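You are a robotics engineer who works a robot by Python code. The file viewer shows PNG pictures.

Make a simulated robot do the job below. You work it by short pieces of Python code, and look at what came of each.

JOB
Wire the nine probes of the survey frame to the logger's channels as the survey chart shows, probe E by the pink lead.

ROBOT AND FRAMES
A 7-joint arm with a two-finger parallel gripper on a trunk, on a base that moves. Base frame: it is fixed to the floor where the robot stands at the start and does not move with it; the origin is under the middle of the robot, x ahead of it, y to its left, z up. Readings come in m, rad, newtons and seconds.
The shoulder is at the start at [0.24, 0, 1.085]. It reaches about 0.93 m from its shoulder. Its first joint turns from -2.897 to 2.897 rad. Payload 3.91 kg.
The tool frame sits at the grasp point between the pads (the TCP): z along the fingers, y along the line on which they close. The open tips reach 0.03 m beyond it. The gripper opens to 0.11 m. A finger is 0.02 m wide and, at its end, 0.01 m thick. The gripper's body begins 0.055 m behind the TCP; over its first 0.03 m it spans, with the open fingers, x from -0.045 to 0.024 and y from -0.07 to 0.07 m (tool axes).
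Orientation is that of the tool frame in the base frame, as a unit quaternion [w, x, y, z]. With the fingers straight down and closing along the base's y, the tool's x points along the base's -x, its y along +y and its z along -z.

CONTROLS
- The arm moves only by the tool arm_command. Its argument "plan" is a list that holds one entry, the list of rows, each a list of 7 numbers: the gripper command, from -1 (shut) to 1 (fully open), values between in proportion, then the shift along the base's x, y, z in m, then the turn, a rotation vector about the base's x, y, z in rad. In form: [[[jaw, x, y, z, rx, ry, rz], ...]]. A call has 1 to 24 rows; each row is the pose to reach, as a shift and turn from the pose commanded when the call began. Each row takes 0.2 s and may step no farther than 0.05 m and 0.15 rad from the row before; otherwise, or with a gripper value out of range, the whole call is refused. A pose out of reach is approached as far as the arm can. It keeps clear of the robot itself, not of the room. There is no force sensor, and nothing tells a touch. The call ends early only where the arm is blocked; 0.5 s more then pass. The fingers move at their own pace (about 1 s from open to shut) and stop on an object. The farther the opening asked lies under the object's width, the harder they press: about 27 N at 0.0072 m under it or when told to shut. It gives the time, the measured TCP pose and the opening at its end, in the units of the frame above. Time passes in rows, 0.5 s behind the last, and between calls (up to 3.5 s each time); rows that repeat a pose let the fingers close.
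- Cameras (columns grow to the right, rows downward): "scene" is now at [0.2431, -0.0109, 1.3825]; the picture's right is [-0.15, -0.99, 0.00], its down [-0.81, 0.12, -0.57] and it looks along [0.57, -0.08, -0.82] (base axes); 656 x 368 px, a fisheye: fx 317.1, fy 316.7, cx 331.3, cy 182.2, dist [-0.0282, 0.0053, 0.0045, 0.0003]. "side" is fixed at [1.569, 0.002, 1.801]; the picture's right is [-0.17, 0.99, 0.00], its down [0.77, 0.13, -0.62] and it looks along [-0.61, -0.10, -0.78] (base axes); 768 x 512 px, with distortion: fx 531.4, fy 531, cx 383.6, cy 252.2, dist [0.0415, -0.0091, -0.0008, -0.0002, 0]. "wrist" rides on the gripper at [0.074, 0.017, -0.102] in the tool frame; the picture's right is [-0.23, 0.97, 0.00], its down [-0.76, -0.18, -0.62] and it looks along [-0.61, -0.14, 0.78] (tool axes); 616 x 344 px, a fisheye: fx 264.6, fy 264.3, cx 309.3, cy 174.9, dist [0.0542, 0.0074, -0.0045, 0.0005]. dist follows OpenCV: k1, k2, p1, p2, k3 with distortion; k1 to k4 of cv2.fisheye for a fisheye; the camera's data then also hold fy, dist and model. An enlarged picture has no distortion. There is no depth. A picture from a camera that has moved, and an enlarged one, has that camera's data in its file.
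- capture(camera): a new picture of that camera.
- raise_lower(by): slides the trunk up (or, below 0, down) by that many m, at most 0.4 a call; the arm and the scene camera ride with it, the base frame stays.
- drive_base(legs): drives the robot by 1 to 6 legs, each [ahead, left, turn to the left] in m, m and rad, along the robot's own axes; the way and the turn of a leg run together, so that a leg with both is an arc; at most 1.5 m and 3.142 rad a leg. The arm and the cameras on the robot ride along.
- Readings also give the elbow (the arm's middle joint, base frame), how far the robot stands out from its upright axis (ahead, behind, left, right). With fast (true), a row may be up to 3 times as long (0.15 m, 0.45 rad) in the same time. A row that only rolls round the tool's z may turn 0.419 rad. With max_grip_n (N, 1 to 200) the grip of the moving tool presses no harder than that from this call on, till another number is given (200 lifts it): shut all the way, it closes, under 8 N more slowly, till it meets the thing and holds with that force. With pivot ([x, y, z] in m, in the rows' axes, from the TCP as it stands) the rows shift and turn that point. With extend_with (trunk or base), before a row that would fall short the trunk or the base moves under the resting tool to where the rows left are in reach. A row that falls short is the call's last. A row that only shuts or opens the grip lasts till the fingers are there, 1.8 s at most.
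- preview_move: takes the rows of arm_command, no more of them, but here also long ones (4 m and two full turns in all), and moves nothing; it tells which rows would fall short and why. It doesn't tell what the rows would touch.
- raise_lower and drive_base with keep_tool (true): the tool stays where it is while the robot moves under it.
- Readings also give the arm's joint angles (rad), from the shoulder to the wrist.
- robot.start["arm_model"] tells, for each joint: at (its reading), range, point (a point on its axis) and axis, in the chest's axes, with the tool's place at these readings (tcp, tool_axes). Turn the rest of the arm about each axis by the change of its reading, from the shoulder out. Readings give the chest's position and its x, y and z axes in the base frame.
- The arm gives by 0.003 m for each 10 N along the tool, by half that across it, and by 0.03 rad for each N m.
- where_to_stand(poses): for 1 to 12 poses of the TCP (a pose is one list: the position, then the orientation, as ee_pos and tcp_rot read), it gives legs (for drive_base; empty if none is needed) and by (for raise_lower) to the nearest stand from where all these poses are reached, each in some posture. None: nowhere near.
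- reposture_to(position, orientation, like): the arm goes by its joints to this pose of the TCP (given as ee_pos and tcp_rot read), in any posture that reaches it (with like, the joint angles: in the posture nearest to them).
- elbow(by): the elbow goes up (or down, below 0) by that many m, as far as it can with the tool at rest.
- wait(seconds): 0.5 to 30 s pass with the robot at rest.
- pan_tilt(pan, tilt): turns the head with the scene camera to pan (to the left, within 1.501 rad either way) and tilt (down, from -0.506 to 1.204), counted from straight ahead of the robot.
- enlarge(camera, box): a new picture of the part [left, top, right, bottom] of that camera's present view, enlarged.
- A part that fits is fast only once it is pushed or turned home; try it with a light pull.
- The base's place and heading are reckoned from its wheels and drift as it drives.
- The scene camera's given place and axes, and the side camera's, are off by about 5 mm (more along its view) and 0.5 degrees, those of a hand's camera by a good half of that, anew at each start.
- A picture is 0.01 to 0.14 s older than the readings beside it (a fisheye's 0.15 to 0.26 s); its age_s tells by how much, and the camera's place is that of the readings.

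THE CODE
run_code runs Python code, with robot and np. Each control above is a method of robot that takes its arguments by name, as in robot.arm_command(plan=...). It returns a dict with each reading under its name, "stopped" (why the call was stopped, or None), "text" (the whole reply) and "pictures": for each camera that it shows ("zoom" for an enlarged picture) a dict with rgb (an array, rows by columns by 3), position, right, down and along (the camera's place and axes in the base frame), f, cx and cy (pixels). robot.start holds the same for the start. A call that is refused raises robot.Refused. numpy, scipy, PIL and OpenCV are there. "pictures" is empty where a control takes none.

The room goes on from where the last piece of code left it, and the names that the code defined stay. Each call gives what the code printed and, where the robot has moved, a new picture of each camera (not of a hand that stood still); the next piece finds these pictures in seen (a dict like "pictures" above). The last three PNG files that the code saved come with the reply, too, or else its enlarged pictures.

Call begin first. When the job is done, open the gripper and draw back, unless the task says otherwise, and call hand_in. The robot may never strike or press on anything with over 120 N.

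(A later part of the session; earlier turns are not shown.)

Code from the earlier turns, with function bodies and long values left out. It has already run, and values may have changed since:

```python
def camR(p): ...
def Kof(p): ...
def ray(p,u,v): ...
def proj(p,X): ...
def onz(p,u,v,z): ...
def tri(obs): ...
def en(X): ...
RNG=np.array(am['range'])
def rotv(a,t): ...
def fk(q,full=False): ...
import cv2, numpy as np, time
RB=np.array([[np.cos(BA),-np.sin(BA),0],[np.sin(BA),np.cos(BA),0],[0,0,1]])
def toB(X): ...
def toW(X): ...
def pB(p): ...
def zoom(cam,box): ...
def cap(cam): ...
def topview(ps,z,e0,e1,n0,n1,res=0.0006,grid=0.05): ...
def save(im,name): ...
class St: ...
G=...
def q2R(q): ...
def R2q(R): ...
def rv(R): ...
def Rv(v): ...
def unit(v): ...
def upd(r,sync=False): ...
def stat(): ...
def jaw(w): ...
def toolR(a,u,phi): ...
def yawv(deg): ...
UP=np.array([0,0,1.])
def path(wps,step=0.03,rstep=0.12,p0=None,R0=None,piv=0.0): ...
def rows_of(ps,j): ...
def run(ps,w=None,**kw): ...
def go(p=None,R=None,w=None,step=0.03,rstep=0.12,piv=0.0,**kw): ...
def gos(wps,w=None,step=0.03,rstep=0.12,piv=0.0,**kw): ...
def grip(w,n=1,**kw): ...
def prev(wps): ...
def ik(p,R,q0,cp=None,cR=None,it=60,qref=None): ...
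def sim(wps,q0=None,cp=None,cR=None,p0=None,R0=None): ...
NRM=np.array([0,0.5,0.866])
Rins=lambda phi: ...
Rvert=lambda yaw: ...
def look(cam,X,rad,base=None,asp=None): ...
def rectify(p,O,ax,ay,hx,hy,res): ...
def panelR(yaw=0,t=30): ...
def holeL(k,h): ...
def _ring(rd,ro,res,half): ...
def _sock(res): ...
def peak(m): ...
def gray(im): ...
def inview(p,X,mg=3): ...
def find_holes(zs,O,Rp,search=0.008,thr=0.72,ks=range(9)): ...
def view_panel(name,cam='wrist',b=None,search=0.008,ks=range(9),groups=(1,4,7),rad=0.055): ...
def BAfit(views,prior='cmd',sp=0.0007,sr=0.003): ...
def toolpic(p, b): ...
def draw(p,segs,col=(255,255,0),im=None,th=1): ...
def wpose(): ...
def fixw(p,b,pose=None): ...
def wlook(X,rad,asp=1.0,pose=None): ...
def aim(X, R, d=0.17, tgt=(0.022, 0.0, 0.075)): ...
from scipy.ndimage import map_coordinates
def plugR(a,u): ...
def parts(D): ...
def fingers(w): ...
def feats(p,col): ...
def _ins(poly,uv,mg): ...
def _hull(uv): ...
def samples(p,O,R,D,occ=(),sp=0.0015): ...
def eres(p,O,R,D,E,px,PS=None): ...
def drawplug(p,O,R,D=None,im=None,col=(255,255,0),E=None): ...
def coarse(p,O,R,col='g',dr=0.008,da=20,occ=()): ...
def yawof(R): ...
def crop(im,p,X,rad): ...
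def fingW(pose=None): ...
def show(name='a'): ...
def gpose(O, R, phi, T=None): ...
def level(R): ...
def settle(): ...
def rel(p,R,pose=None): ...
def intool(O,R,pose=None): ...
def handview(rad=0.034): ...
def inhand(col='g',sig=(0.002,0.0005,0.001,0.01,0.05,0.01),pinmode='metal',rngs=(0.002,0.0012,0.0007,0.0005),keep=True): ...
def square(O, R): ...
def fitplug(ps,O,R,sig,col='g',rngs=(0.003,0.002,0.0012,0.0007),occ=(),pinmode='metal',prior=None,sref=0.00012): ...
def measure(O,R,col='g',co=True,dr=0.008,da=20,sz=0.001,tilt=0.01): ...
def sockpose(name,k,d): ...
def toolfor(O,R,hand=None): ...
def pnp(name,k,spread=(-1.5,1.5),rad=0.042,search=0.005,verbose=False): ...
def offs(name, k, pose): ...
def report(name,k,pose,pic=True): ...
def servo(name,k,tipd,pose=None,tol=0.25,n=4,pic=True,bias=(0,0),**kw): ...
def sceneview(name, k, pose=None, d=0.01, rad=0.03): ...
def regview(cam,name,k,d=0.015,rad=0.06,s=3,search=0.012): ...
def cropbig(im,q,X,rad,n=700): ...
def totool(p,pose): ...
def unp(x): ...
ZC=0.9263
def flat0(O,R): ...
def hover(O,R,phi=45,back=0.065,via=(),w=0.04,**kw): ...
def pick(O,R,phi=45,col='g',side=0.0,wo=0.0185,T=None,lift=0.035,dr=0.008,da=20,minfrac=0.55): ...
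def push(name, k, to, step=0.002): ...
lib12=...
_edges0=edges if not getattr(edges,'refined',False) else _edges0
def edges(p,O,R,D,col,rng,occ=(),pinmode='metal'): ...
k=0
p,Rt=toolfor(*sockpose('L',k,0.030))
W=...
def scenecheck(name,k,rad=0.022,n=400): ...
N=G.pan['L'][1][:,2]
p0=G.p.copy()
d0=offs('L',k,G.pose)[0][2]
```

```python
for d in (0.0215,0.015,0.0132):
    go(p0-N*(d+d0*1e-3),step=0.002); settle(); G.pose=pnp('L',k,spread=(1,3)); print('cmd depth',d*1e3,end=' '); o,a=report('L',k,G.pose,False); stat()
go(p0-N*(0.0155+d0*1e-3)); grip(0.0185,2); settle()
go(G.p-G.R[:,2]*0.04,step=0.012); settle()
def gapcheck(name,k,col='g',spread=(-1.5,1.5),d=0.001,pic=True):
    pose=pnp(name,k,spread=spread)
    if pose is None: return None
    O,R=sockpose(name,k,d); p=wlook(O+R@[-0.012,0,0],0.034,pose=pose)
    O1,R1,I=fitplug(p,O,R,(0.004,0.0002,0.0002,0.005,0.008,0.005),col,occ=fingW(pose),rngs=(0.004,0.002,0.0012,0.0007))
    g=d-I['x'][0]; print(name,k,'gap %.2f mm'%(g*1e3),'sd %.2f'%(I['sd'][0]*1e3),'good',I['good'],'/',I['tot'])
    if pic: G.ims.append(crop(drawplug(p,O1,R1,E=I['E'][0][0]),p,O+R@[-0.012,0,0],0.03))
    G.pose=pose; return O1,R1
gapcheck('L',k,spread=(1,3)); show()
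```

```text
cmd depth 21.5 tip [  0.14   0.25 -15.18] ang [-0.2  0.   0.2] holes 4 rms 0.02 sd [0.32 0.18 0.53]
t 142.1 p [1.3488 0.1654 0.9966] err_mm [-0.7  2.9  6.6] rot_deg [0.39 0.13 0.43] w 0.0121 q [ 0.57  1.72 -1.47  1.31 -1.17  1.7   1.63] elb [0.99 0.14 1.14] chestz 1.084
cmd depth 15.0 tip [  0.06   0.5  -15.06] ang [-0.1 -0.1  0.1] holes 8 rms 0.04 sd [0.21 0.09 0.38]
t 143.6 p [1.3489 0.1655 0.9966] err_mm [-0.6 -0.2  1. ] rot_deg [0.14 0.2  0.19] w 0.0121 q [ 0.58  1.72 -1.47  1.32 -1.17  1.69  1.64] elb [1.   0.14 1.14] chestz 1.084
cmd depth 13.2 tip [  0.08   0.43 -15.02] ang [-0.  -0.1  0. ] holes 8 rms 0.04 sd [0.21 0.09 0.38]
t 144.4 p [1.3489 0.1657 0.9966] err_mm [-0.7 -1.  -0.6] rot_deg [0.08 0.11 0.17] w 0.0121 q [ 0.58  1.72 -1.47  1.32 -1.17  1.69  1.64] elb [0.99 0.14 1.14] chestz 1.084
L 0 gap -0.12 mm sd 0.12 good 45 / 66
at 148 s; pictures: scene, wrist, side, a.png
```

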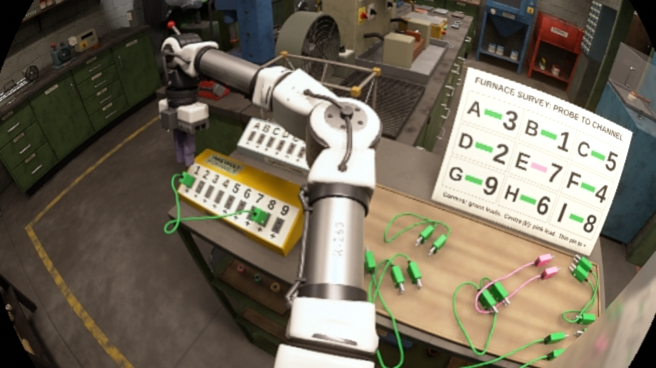

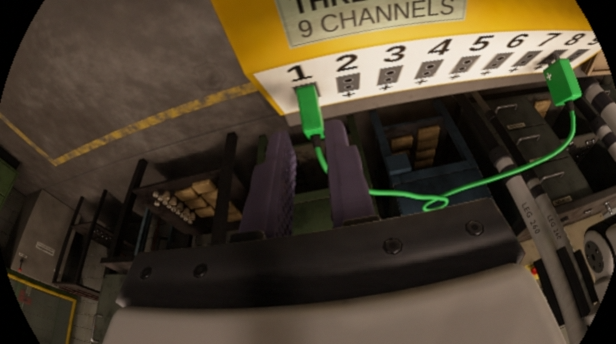

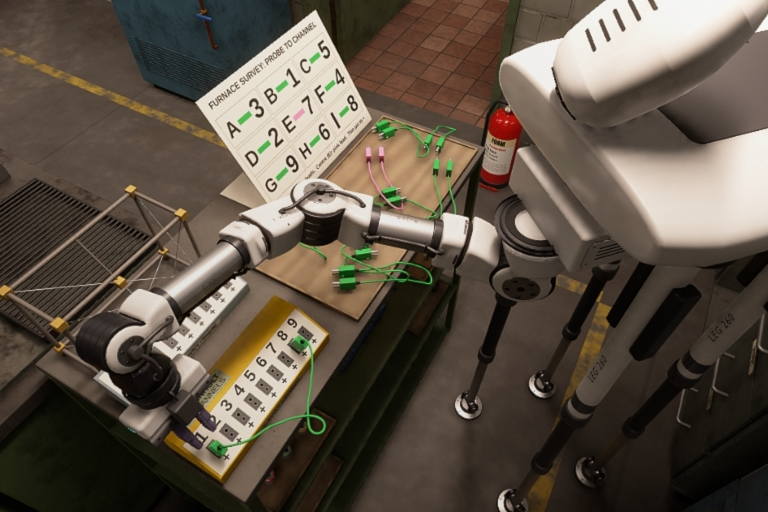

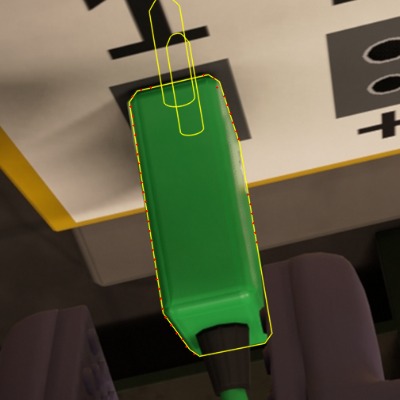

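```python
lib14 = r'''
def regrasp(k,col='g',phi=85,Ta=-0.014,via=(),spread=(-1.5,1.5),d=0.006,wo=0.0185):
    O,R=sockpose('L',k,d); T=np.array([Ta,0,0]); p,Rt=gpose(O,R,52,T)
    gos(list(via)+[(p-Rt[:,2]*0.07,Rt),(p-Rt[:,2]*0.04,Rt)],w=wo); settle()
    O,R=gapcheck('L',k,col,spread,d); g=(O-sockpose('L',k,0)[0])@G.pan['L'][1][:,2]
    O,R=sockpose('L',k,g); p,Rt=gpose(O,R,52,T)
    go(*rel(p,Rt,G.pose),step=0.012); settle()
    pose=pnp('L',k,spread=spread); print('around',intool(O,R,pose)[0]*1e3)
    p,Rt=gpose(O,R,phi,T); go(*rel(p,Rt,pose),rstep=0.08,piv=0.03); settle(); stat()
    pose=pnp('L',k,spread=spread); dp=rel(p,Rt,pose)[0]-G.p; print('left to go',dp*1e3)
    if np.linalg.norm(dp)>0.0007: go(G.p+dp); settle()
    O,R=gapcheck('L',k,col,spread,g); g2=(O-sockpose('L',k,0)[0])@G.pan['L'][1][:,2]
    grip(0.0,2,max_grip_n=25); settle()
    G.pose=pnp('L',k,spread=spread); G.hand=intool(*sockpose('L',k,g),G.pose); print('hand',G.hand[0]*1e3,G.hand[1][1]); G.hand_prior=G.hand
    inhand(col,sig=(0.001,0.0002,0.0002,0.005,0.008,0.005))
def pullout(col='g'):
    N=G.pan['L'][1][:,2]; go(G.p+N*0.016,step=0.004); go(G.p+N*0.02,step=0.01); settle(); stat()
    inhand(col,sig=(0.0007,0.0002,0.0003,0.005,0.008,0.005),keep=False)
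'''
exec(lib14)
regrasp(7,via=[(G.p+[0,0,0.04],None)],spread=(-2,1))
show()
```

```text
L 7 gap 6.44 mm sd 0.16 good 35 / 66
around [ 9.2645 -1.9606 39.846 ]
t 155.7 p [1.1396 0.194  0.999 ] err_mm [-0.2  0.8  1.4] rot_deg [ 0.09  0.11 -0.3 ] w 0.0192 q [ 1.11  1.94 -1.4   2.33 -1.56  1.65  2.07] elb [0.81 0.14 1.22] chestz 1.084
left to go [-0.6171 -0.3939 -0.001 ]
L 7 gap 5.88 mm sd 0.23 good 34 / 52
hand [ 0.8791 -0.4476 44.1786] [-0.0041 -1.     -0.0013]
in hand [ 0.8014 -0.1219 44.6002] phi 85.2 d [ 0.41 -0.31 -0.1   0.11  0.05 -0.06] sd [0.38 0.09 0.18 0.28 0.45 0.27] good 13 / 27 w 0.0121
at 158 s; pictures: scene, wrist, side, a.png
```

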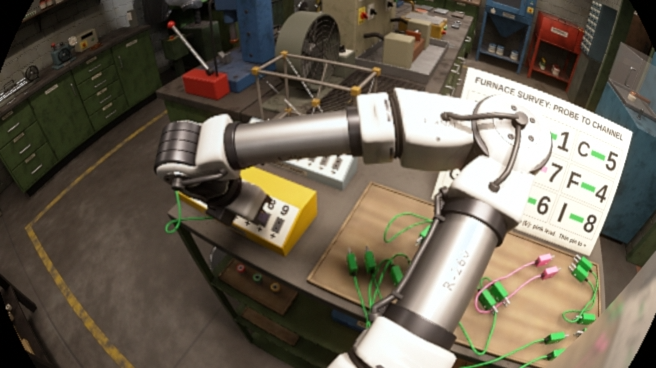

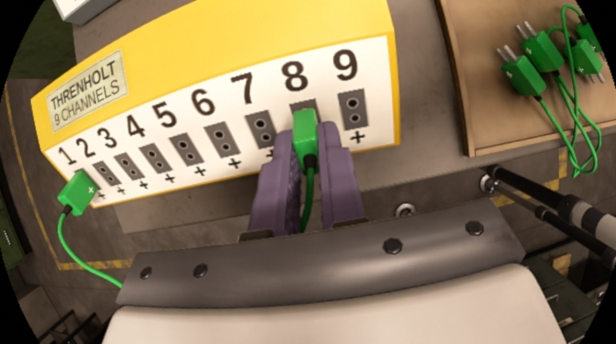

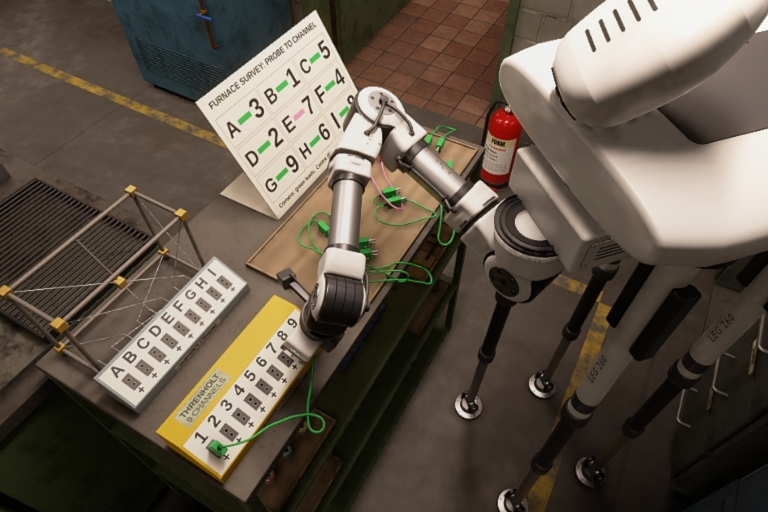

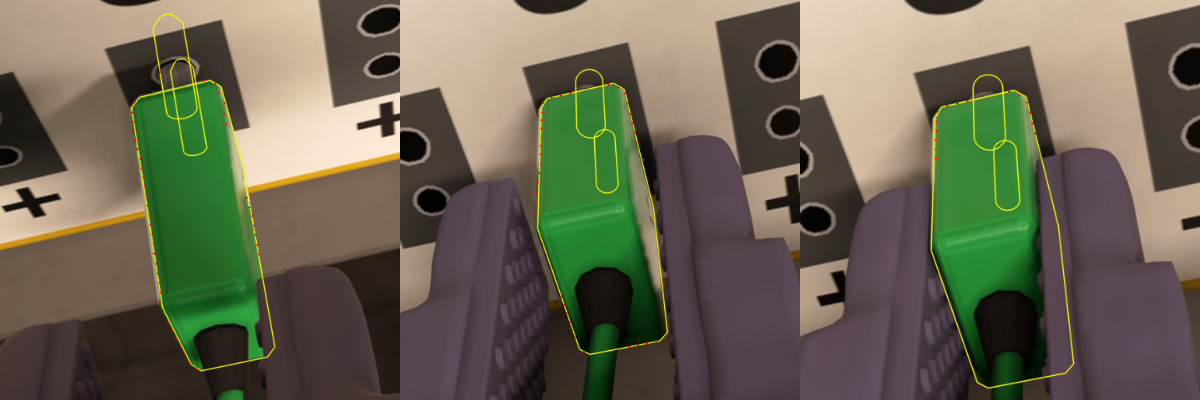

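```python
pullout()
k=1
p,Rt=toolfor(*sockpose('F',k,0.030)); print(p)
W=[([1.22,0.21,1.10],None),([1.41,0.17,1.13],Rt),([1.40,0.06,1.10],Rt),(p+NRM*0.04,Rt),(p,Rt)]
sim(W)
gos(W,step=0.025); settle(); stat()
G.pose=pnp('F',k,spread=(-0.5,2)); report('F',k,G.pose,True)
show(); save(look('scene',[1.28,0.05,1.02],0.2,asp=0.8),'b')
```

```text
t 160.4 p [1.1392 0.2094 1.0303] err_mm [-0.2 -1.4  1.5] rot_deg [-0.21 -0.09 -0.19] w 0.012 q [ 1.11  1.98 -1.31  2.33 -1.48  1.69  2.09] elb [0.81 0.15 1.24] chestz 1.084
in hand [ 0.7234 -0.0737 44.6239] phi 85.0 d [ 0.02 -0.06 -0.13  0.01 -0.16  0.04] sd [0.43 0.1  0.22 0.28 0.34 0.25] good 16 / 27 w 0.012
[ 1.3023 -0.0002  1.0195]
[1.22 0.21 1.1 ] q [ 0.88  2.06 -1.29  2.02 -1.41  1.79  2.01] err 0.0 elb [0.89 0.16 1.26] wr [1.22 0.3  1.29]
[1.41 0.17 1.13] q [ 0.32  2.05 -1.58  1.24 -1.55  1.79  1.71] err 0.0 elb [1.06 0.21 1.25] wr [1.41 0.26 1.32]
[1.4  0.06 1.1 ] q [ 0.38  1.98 -1.65  1.07 -1.62  1.68  1.49] err 0.0 elb [1.05 0.19 1.23] wr [1.4  0.15 1.29]
[1.302 0.02  1.054] q [ 0.71  1.96 -1.61  1.44 -1.62  1.58  1.55] err 0.0 elb [0.94 0.15 1.22] wr [1.3  0.11 1.24]
[ 1.302 -0.     1.02 ] q [ 0.71  1.92 -1.66  1.42 -1.66  1.52  1.54] err 0.0 elb [0.95 0.14 1.2 ] wr [1.3  0.09 1.2 ]
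t 166.9 p [ 1.3043 -0.001   1.0203] err_mm [ 2.  -0.7  0.8] rot_deg [ 0.14 -0.35  0.1 ] w 0.012 q [ 0.71  1.9  -1.64  1.41 -1.67  1.54  1.53] elb [0.95 0.14 1.2 ] chestz 1.084
tip [-2.03  1.34 15.83] ang [-0.1  0.2 -0.2] holes 9 rms 0.01 sd [0.16 0.14 0.2 ]
at 167 s; pictures: scene, wrist, side, a.png, b.png
```

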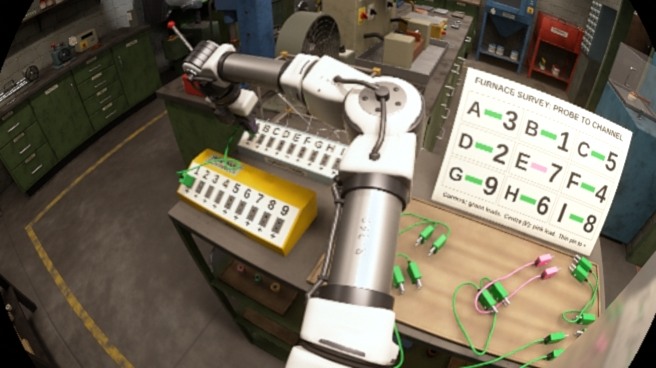

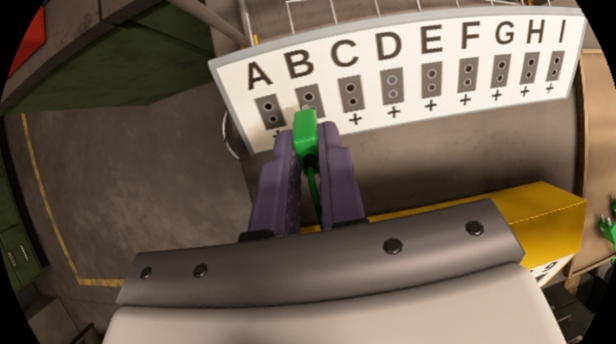

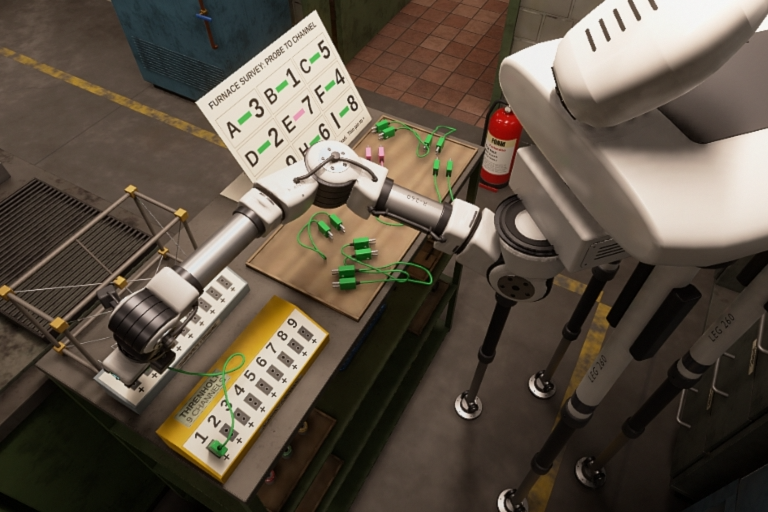

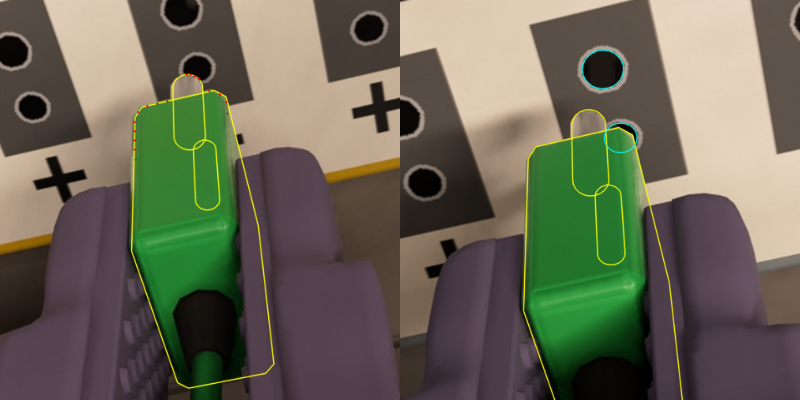

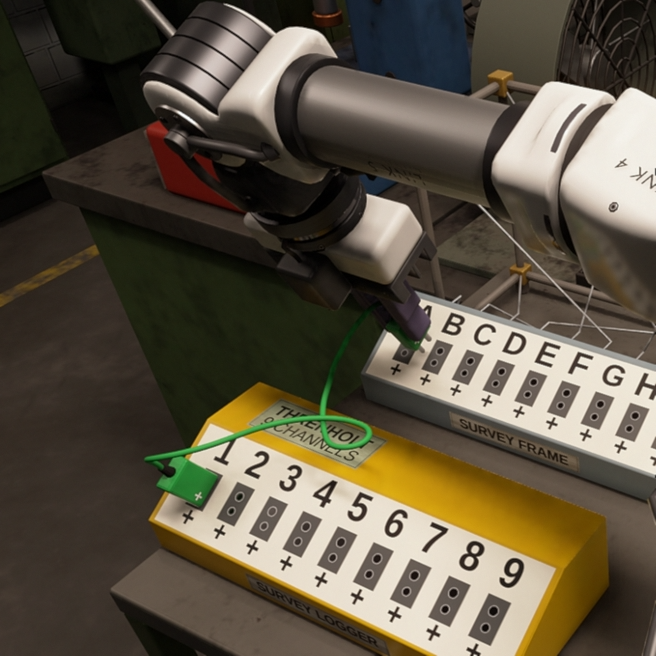

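```python
lib15 = r'''
def P_(name,k,**kw):
    pose=pnp(name,k,**kw)
    if pose is None: pose=pnp(name,k,spread=(-3,-1,1,3))
    if pose is None: raise RuntimeError('no holes')
    G.pose=pose; return pose
def enter(name,k,**kw):
    N=G.pan[name][1][:,2]; G.ins=G.p-N*offs(name,k,G.pose)[0][2]*1e-3
    go(G.ins-N*0.0055,step=0.002); settle(); print('cmd 5.5',end=' '); o,a=report(name,k,P_(name,k,**kw),False)
    if o[2]>-2.8:
        report(name,k,G.pose,True); go(G.ins+N*0.003); settle(); P_(name,k,**kw); show(); raise RuntimeError('did not enter')
def home(name,k,col='g',wo=0.0175,back=0.04,**kw):
    N=G.pan[name][1][:,2]; enter(name,k,**kw)
    for d in (0.0195,0.0215,0.0235,0.025):
        go(G.ins-N*d,step=0.002); settle(); print('cmd',d*1e3,end=' '); o,a=report(name,k,P_(name,k,**kw),False)
        if o[2]<-14.5 and d>0.02: break
    deep=o[2]; stat()
    go(G.ins-N*0.013,step=0.003); settle(); print('pull',end=' '); o,a=report(name,k,P_(name,k,**kw),True)
    if o[2]>deep+0.4:
        print('gave way: push again'); go(G.ins-N*d,step=0.002); settle(); report(name,k,P_(name,k,**kw),False)
    go(G.ins-N*0.0155); grip(wo,2)
    go(G.p-G.R[:,2]*back,step=0.01); settle()
    gapcheck(name,k,col,**kw)
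def park(k,wo=0.0185,**kw):
    N=G.pan['L'][1][:,2]; enter('L',k,**kw)
    go(G.ins-N*0.0105,step=0.002); settle(); report('L',k,P_('L',k,**kw),False)
    go(G.ins-N*0.0095); grip(wo,2); go(G.p-G.R[:,2]*0.04,step=0.012)
'''
exec(lib15)
sp=dict(spread=(-0.5,2))
G.pose=servo('F',k,0.003,G.pose,n=3,tol=0.45,**sp)
home('F',k,**sp)
go(G.p+NRM*0.05+[0,0,0.02]); show()
save(look('scene',[1.28,0.05,1.0],0.17,asp=0.8),'b')
```

```text
tip [ 0.11 -0.35  2.9 ] ang [-0.1  0.1 -0.1] holes 8 rms 0.02 sd [0.14 0.12 0.19]
tip [ 0.11 -0.35  2.9 ] ang [-0.1  0.1 -0.1] holes 8 rms 0.02 sd [0.14 0.12 0.19]
cmd 5.5 tip [ 0.06 -0.21 -4.98] ang [ 0.   0.2 -0.1] holes 8 rms 0.02 sd [0.12 0.1  0.18]
cmd 19.5 tip [ -0.    -0.28 -15.65] ang [ 0.1  0.3 -0.1] holes 8 rms 0.03 sd [0.11 0.08 0.17]
cmd 21.5 tip [  0.12  -0.45 -16.07] ang [ 0.1  0.2 -0.1] holes 6 rms 0.02 sd [0.25 0.1  0.4 ]
t 172.8 p [ 1.3021 -0.0153  0.9929] err_mm [1.9 2.5 6.3] rot_deg [-0.19 -0.39  0.18] w 0.012 q [ 0.71  1.86 -1.68  1.4  -1.71  1.49  1.52] elb [0.94 0.14 1.19] chestz 1.084
pull tip [  0.01  -0.26 -15.64] ang [ 0.1  0.3 -0.1] holes 8 rms 0.03 sd [0.11 0.08 0.17]
gave way: push again
tip [  0.15  -0.58 -16.24] ang [ 0.2  0.3 -0. ] holes 6 rms 0.03 sd [0.25 0.1  0.4 ]
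F 1 gap -0.67 mm sd 0.29 good 40 / 68
at 180 s; pictures: scene, wrist, side, a.png, b.png
```

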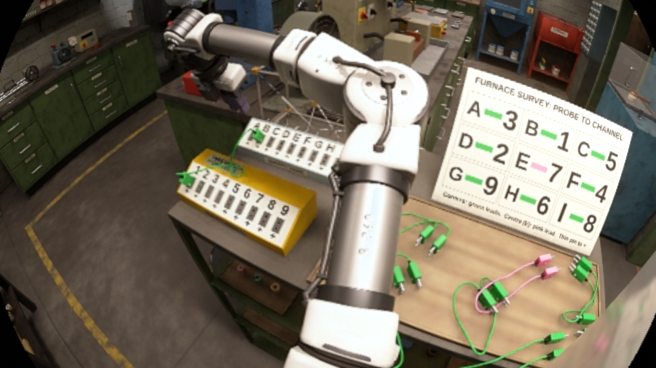

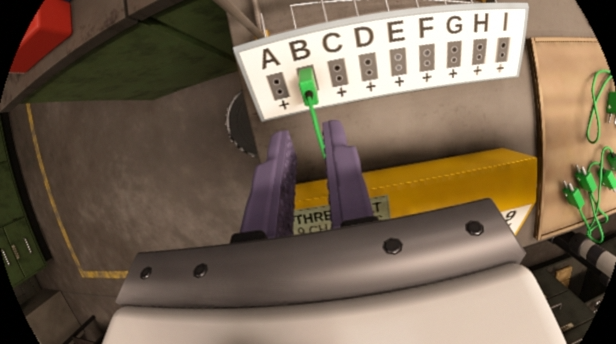

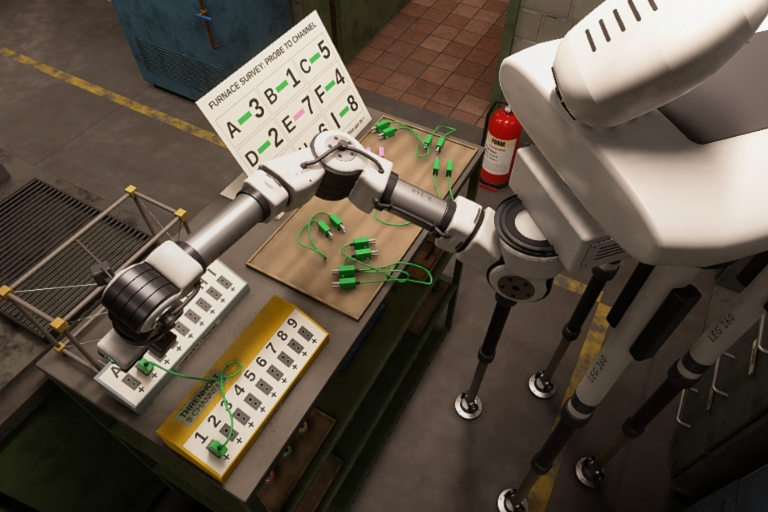

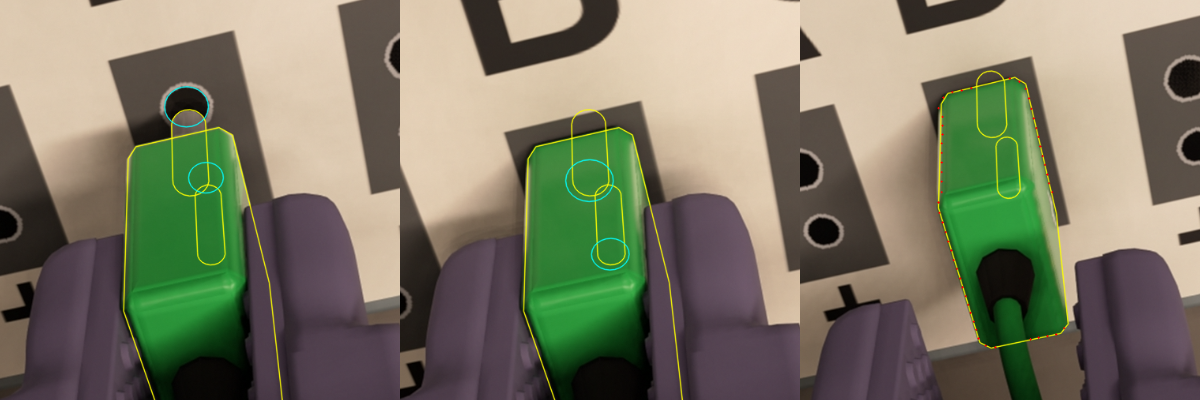

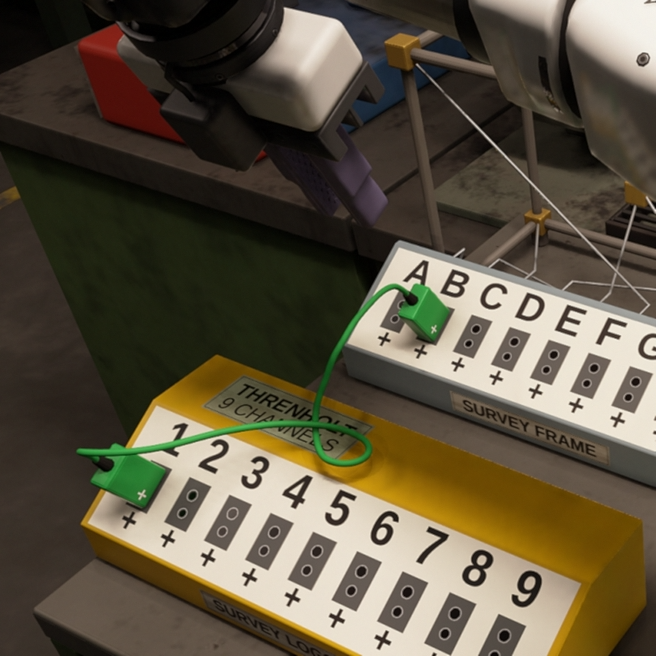

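```python
lib15=lib15.replace("deep+0.4","deep+0.8"); exec(lib15)
lib16 = r'''
def survey(X,yaw,d=0.30,via=(),half=(0.16,0.14),name='b',res=0.0004,z=0.93):
    R=Rvert(yaw); R=Rv(R[:,1]*np.radians(8))@R; X=np.array([X[0],X[1],z])
    gos(list(via)+[(aim(X,R,d,tgt=(0.03,0.0,0.075)),R)],w=0.11,step=0.04,rstep=0.14); settle()
    b=cap('wrist'); ps=[fixw(b,b)]
    for de in(-0.5,0.5):
        for dn in(-0.5,0.5):
            Y=X+[de*half[0],dn*half[1],0]
            if inview(ps[0],Y,5)[0]: ps.append(wlook(Y,0.1))
    G.sv=ps; save(topview(ps,z,X[0]-half[0],X[0]+half[0],X[1]-half[1],X[1]+half[1],res,0.02),name)
'''
exec(lib16)
survey((0.90,0.12),0,via=[([1.2,0.1,1.14],Rvert(-80)),([1.05,0.1,1.14],Rvert(-40))]); stat()
```

```text
t 184.1 p [0.8754 0.1105 1.1189] err_mm [2.4 1.7 3.2] rot_deg [0.07 0.21 0.27] w 0.1099 q [ 1.97  1.82 -1.04  2.05 -1.02  1.78 -0.49] elb [0.57 0.3  1.19] chestz 1.086
at 184 s; pictures: scene, wrist, side, b.png
```

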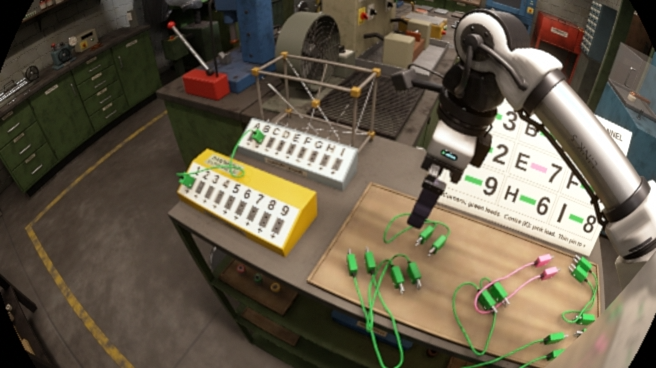

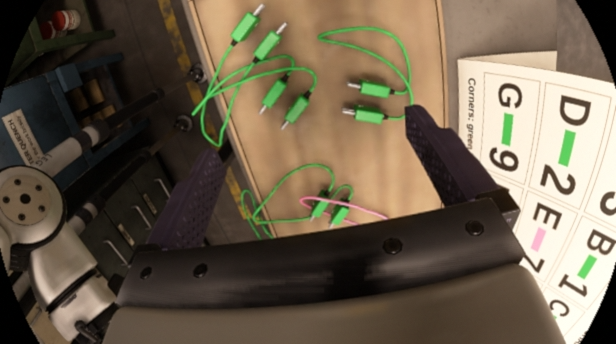

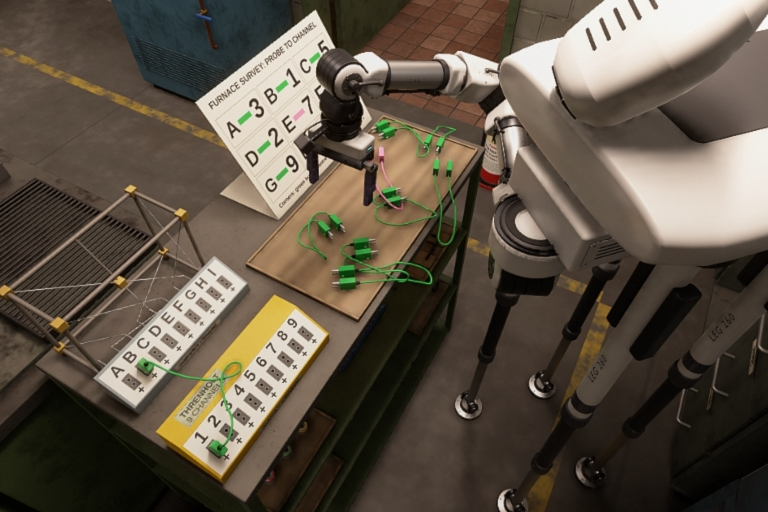

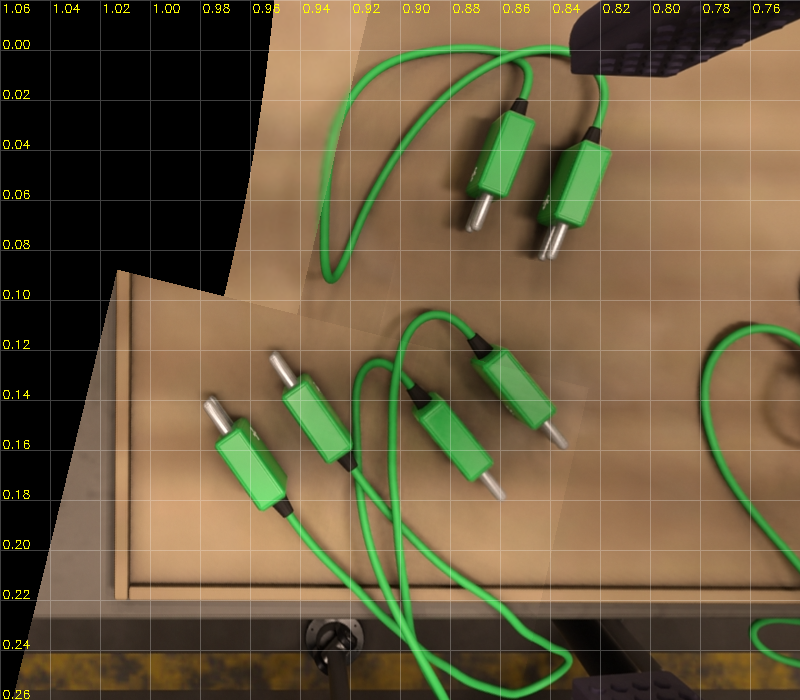

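```python
go([1.0,0.16,1.17],Rvert(20),w=0.04); stat()
qf=G.q.copy(); qf[4]+=np.pi; qf[5]*=-1; qf[6]+=np.pi if qf[6]<0 else -np.pi
pt=np.array([1.0,0.16,1.17]); Rt=Rvert(130)
q,er=ik(pt,Rt,np.r_[qf[:6],0.4]); print(q,er)
O4a=np.array([0.8435,0.147,ZC]); R4=plugR(yawv(130),UP); pg,Rg=gpose(O4a,R4,45); pk,Rk=toolfor(*sockpose('L',7,0.03),hand=(np.array([0.011,0,0.039]),toolR([1,0,0],UP,45).T))
sim([(pg-Rg[:,2]*0.065,Rg),(pg,Rg),(pg+[0,0,0.08],Rg),([1.0,0.17,1.08],toolR(yawv(200),UP,15)),(pk,Rk),([1.32,0.184,1.02],Rk),([1.14,0.194,1.0],Rins(85)),([1.24,-0.015,0.99],Rins(85))],q0=q,p0=pt,R0=Rt)
try:
    r=robot.reposture_to(position=[float(x) for x in toW(pt)],orientation=R2q(RB@Rt),like=[float(x) for x in q]); print(r['stopped']); upd(r); G.p=pt.copy(); G.R=Rt.copy(); stat()
except robot.Refused as ex: print('refused',ex)
```

```text
t 185.6 p [1.0017 0.1592 1.1717] err_mm [ 1.7 -0.8  1.7] rot_deg [ 0.   -0.    0.23] w 0.0399 q [ 1.56  1.94 -0.95  2.   -0.94  1.92 -0.42] elb [0.67 0.21 1.24] chestz 1.086
[ 1.6017  1.9866 -0.978   2.0095  2.2261 -1.8664  0.7707] 3.4442446449194554e-09
[0.895 0.086 0.991] q [ 1.44  2.01 -1.83  1.75  2.23 -2.01  0.34] err 0.0 elb [0.71 0.18 1.23] wr [ 0.99 -0.03  1.14]
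[0.865 0.121 0.945] q [ 1.56  1.89 -1.8   1.92  2.12 -1.98  0.43] err 0.0 elb [0.66 0.19 1.19] wr [0.96 0.01 1.09]
[0.865 0.121 1.025] q [ 1.58  2.11 -1.75  1.89  2.29 -2.01  0.33] err 0.0 elb [0.68 0.22 1.27] wr [0.96 0.01 1.17]
[1.   0.17 1.08] q [ 1.47  1.9  -1.15  2.2   2.02 -1.95 -0.27] err 0.0 elb [0.69 0.19 1.22] wr [1.05 0.19 1.28]
[1.14  0.185 1.02 ] q [ 1.09  1.5  -1.16  1.98  1.94 -1.92 -1.3 ] err 0.0 elb [0.81 0.12 1.07] wr [1.14 0.13 1.22]
[1.32  0.184 1.02 ] q [ 0.62  1.57 -1.23  1.47  1.81 -1.87 -1.36] err 0.0 elb [0.98 0.13 1.1 ] wr [1.32 0.13 1.22]
[1.14  0.194 1.   ] q [ 1.07  1.7  -1.31  2.34  1.46 -1.88 -1.09] err 0.0 elb [0.82 0.12 1.14] wr [1.14 0.28 1.19]
[ 1.24  -0.015  0.99 ] q [ 0.89  1.66 -1.43  1.59  1.22 -1.69 -1.65] err 0.0 elb [0.88 0.11 1.12] wr [1.24 0.07 1.18]
refused it found no way there; nothing moved
at 186 s; pictures: scene, wrist, side
```

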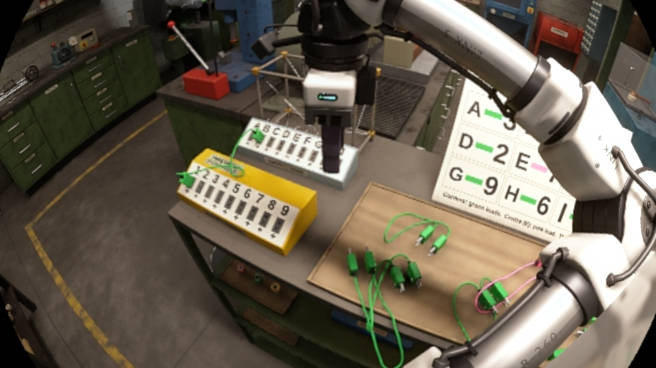

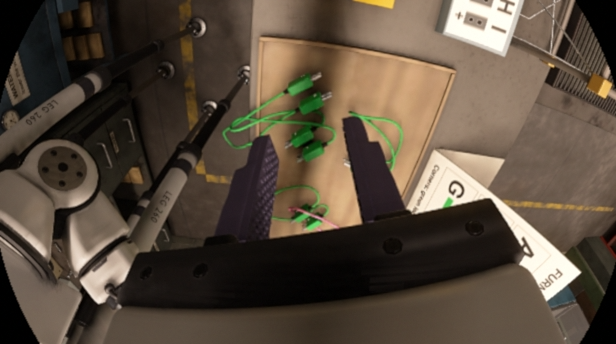

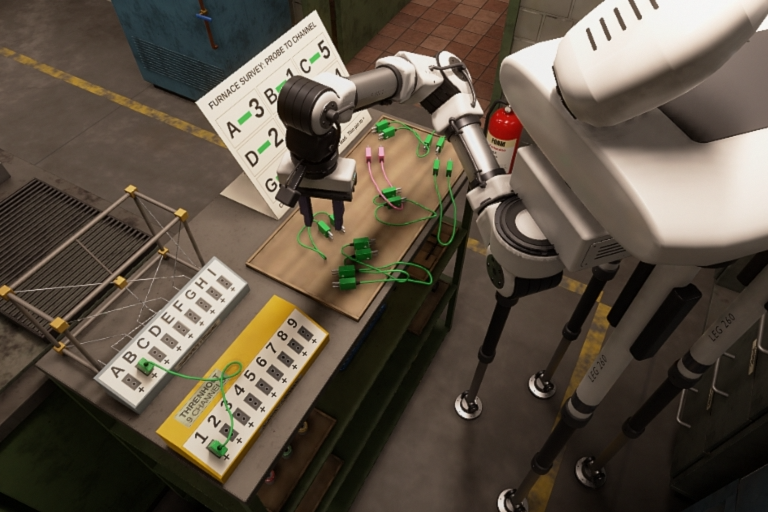

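```python
def fkB(q):
    p,R=fk(q); return G.cp+G.cR@p, G.cR@R
def flip():
    sg=np.sign(G.q[5]); q0=G.q.copy(); wps=[]
    for j6 in np.linspace(q0[5],sg*0.5,6)[1:]:
        q=q0.copy(); q[5]=j6; wps.append(fkB(q))
    print(wps[-1][0]); gos(wps,step=0.04); stat()
    q=G.q.copy(); q[4]+=np.pi if q[4]<0 else -np.pi; q[5]*=-1; q[6]+=np.pi if q[6]<0 else -np.pi; q=np.clip(q,RNG[:,0]+.05,RNG[:,1]-.05); print(q)
    r=robot.reposture_to(position=[float(x) for x in toW(G.p)],orientation=R2q(RB@G.R),like=[float(x) for x in q]); upd(r); stat()
flip()
```

```text
[1.2034 0.1464 1.3458]
t 189.1 p [1.2047 0.1455 1.3467] err_mm [ 1.3 -0.9  0.9] rot_deg [-0.06  0.11  0.29] w 0.0399 q [ 1.28  1.64 -0.75  2.   -1.39  0.88 -0.18] elb [0.74 0.14 1.13] chestz 1.086
[ 1.285   1.639  -0.747   1.995   1.7506 -0.876   2.952 ]
t 193.7 p [1.2029 0.1463 1.3459] err_mm [-0.5 -0.   0.1] rot_deg [-0.07  0.07  0.14] w 0.0399 q [ 1.42  1.77 -0.85  2.    1.91 -0.7   2.91] elb [0.7  0.17 1.18] chestz 1.086
at 194 s; pictures: scene, wrist, side
```

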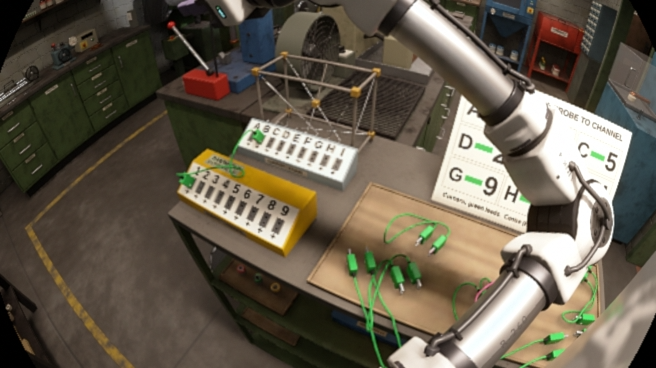

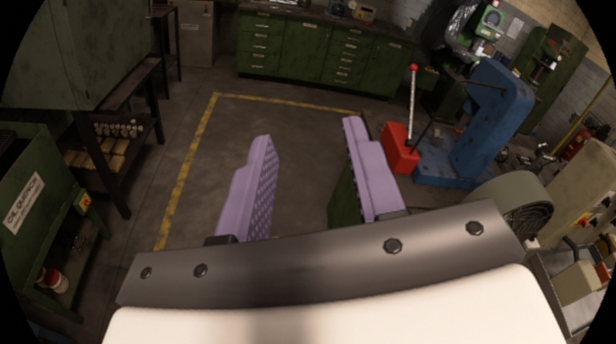

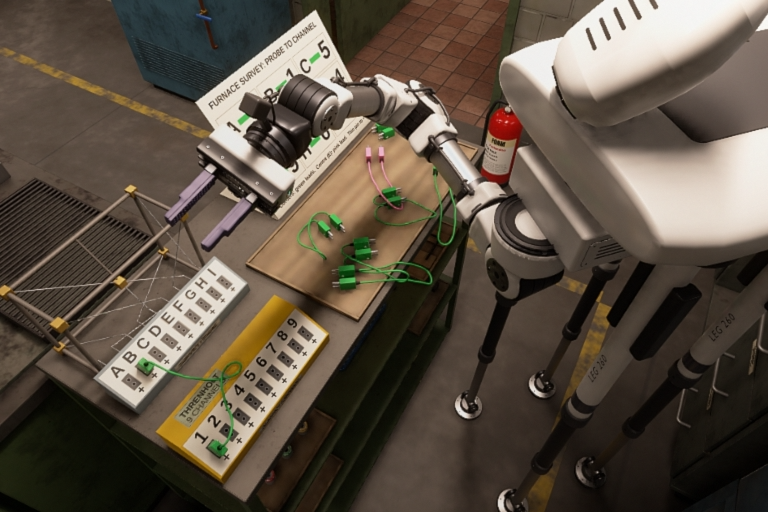

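```python
def goq(q1,n=8):
    q0=G.q.copy(); gos([fkB(q0+(q1-q0)*t) for t in np.linspace(0,1,n+1)[1:]],step=0.04)
goq(np.array([1.6,1.99,-0.98,2.01,2.2,-1.8,0.77])); stat()
z0=G.cp[2]; r=robot.raise_lower(by=0.06); upd(r); G.p=G.p+[0,0,0.06]; stat()
go([0.98,0.16,1.12],Rvert(130)); stat()
H=pg-Rg[:,2]*0.065
print(prev([(H+[0,0,0.03],Rg),(H,Rg),(pg,Rg)]))
sim([(H+[0,0,0.03],Rg),(H,Rg),(pg,Rg)])
```

```text
t 198.9 p [1.0137 0.1545 1.1708] err_mm [-0.3  0.9  0.5] rot_deg [0.15 0.05 0.31] w 0.0399 q [ 1.55  1.93 -0.94  2.    2.17 -1.87  0.82] elb [0.67 0.2  1.23] chestz 1.084
t 200.1 p [1.0137 0.1552 1.2306] err_mm [-0.3  1.6  0.3] rot_deg [0.15 0.05 0.15] w 0.0399 q [ 1.55  1.93 -0.94  2.    2.17 -1.87  0.81] elb [0.67 0.21 1.29] chestz 1.141
t 201.4 p [0.979  0.1608 1.1227] err_mm [-1.   0.8  2.7] rot_deg [-0.11  0.03 -0.05] w 0.0399 q [ 1.69  1.83 -1.13  2.24  2.05 -1.74  0.79] elb [0.63 0.22 1.25] chestz 1.145
every row is in reach
[0.895 0.086 1.021] q [ 1.44  1.93 -1.83  1.76  2.17 -2.    0.38] err 0.0 elb [0.7  0.17 1.26] wr [ 0.99 -0.03  1.17]
[0.895 0.086 0.991] q [ 1.44  1.85 -1.84  1.76  2.1  -2.    0.4 ] err 0.0 elb [0.7  0.17 1.24] wr [ 0.99 -0.03  1.14]
[0.865 0.121 0.945] q [ 1.56  1.73 -1.83  1.91  1.99 -1.98  0.47] err 0.0 elb [0.66 0.18 1.19] wr [0.96 0.01 1.09]
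at 201 s; pictures: scene, wrist, side
```

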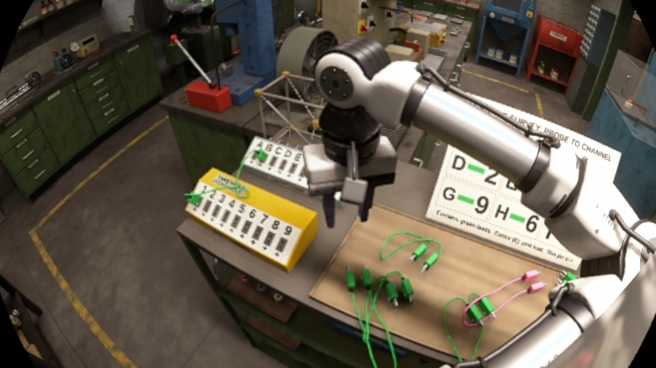

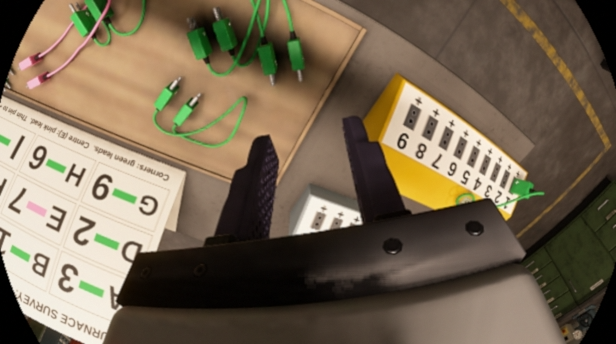

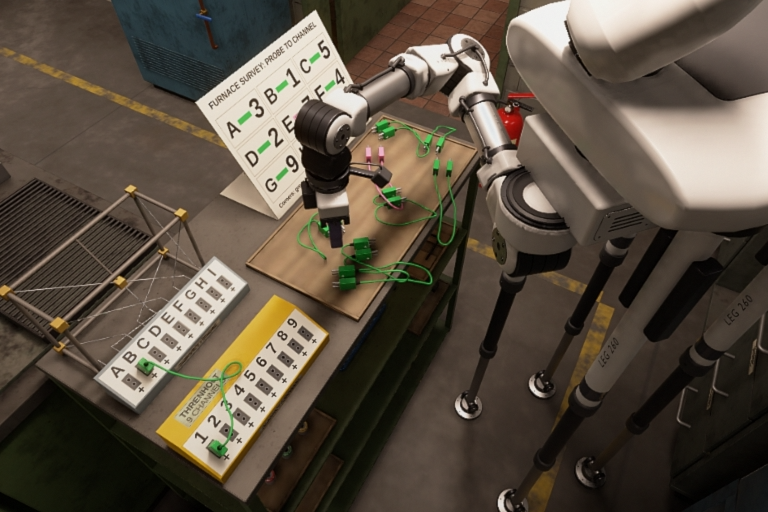

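```python
hover(O4a,R4,44); stat()
pick(O4a,R4,44,side=0.0005); show()
```

```text
t 203.9 p [0.8911 0.0882 0.995 ] err_mm [-3.2  1.7  2.9] rot_deg [0.07 0.31 0.3 ] w 0.0399 q [ 1.44  1.93 -1.89  1.78  2.14 -1.93  0.36] elb [0.7  0.17 1.26] chestz 1.146
plug [0.8473 0.1452 0.9251] yaw 129.5 coarse 0.74 good 62 / 75 tilt [2.8 0. ]
plug [0.8468 0.1464 0.9252] yaw 129.9 coarse 0.71 good 46 / 61 tilt [ 0.6 -0.2]
t 207.3 p [0.8716 0.1212 0.9451] err_mm [1.3 1.5 1.3] rot_deg [ 0.26  0.2  -0.15] w 0.0187 q [ 1.5   1.88 -1.95  1.91  2.07 -1.83  0.41] elb [0.68 0.18 1.24] chestz 1.144
plug [0.8465 0.1463 0.9263] yaw 129.9 coarse 0.00 good 43 / 55 tilt [-0.3 -0.3]
before grip [12.934  -2.3523 37.6928]
in hand [13.2878 -0.1733 37.5212] phi 42.8 d [ 0.14  0.1   0.11 -0.01 -0.92  0.26] sd [0.3  0.11 0.67 0.25 0.73 0.19] good 25 / 33 w 0.0122
at 210 s; pictures: scene, wrist, side, a.png
```

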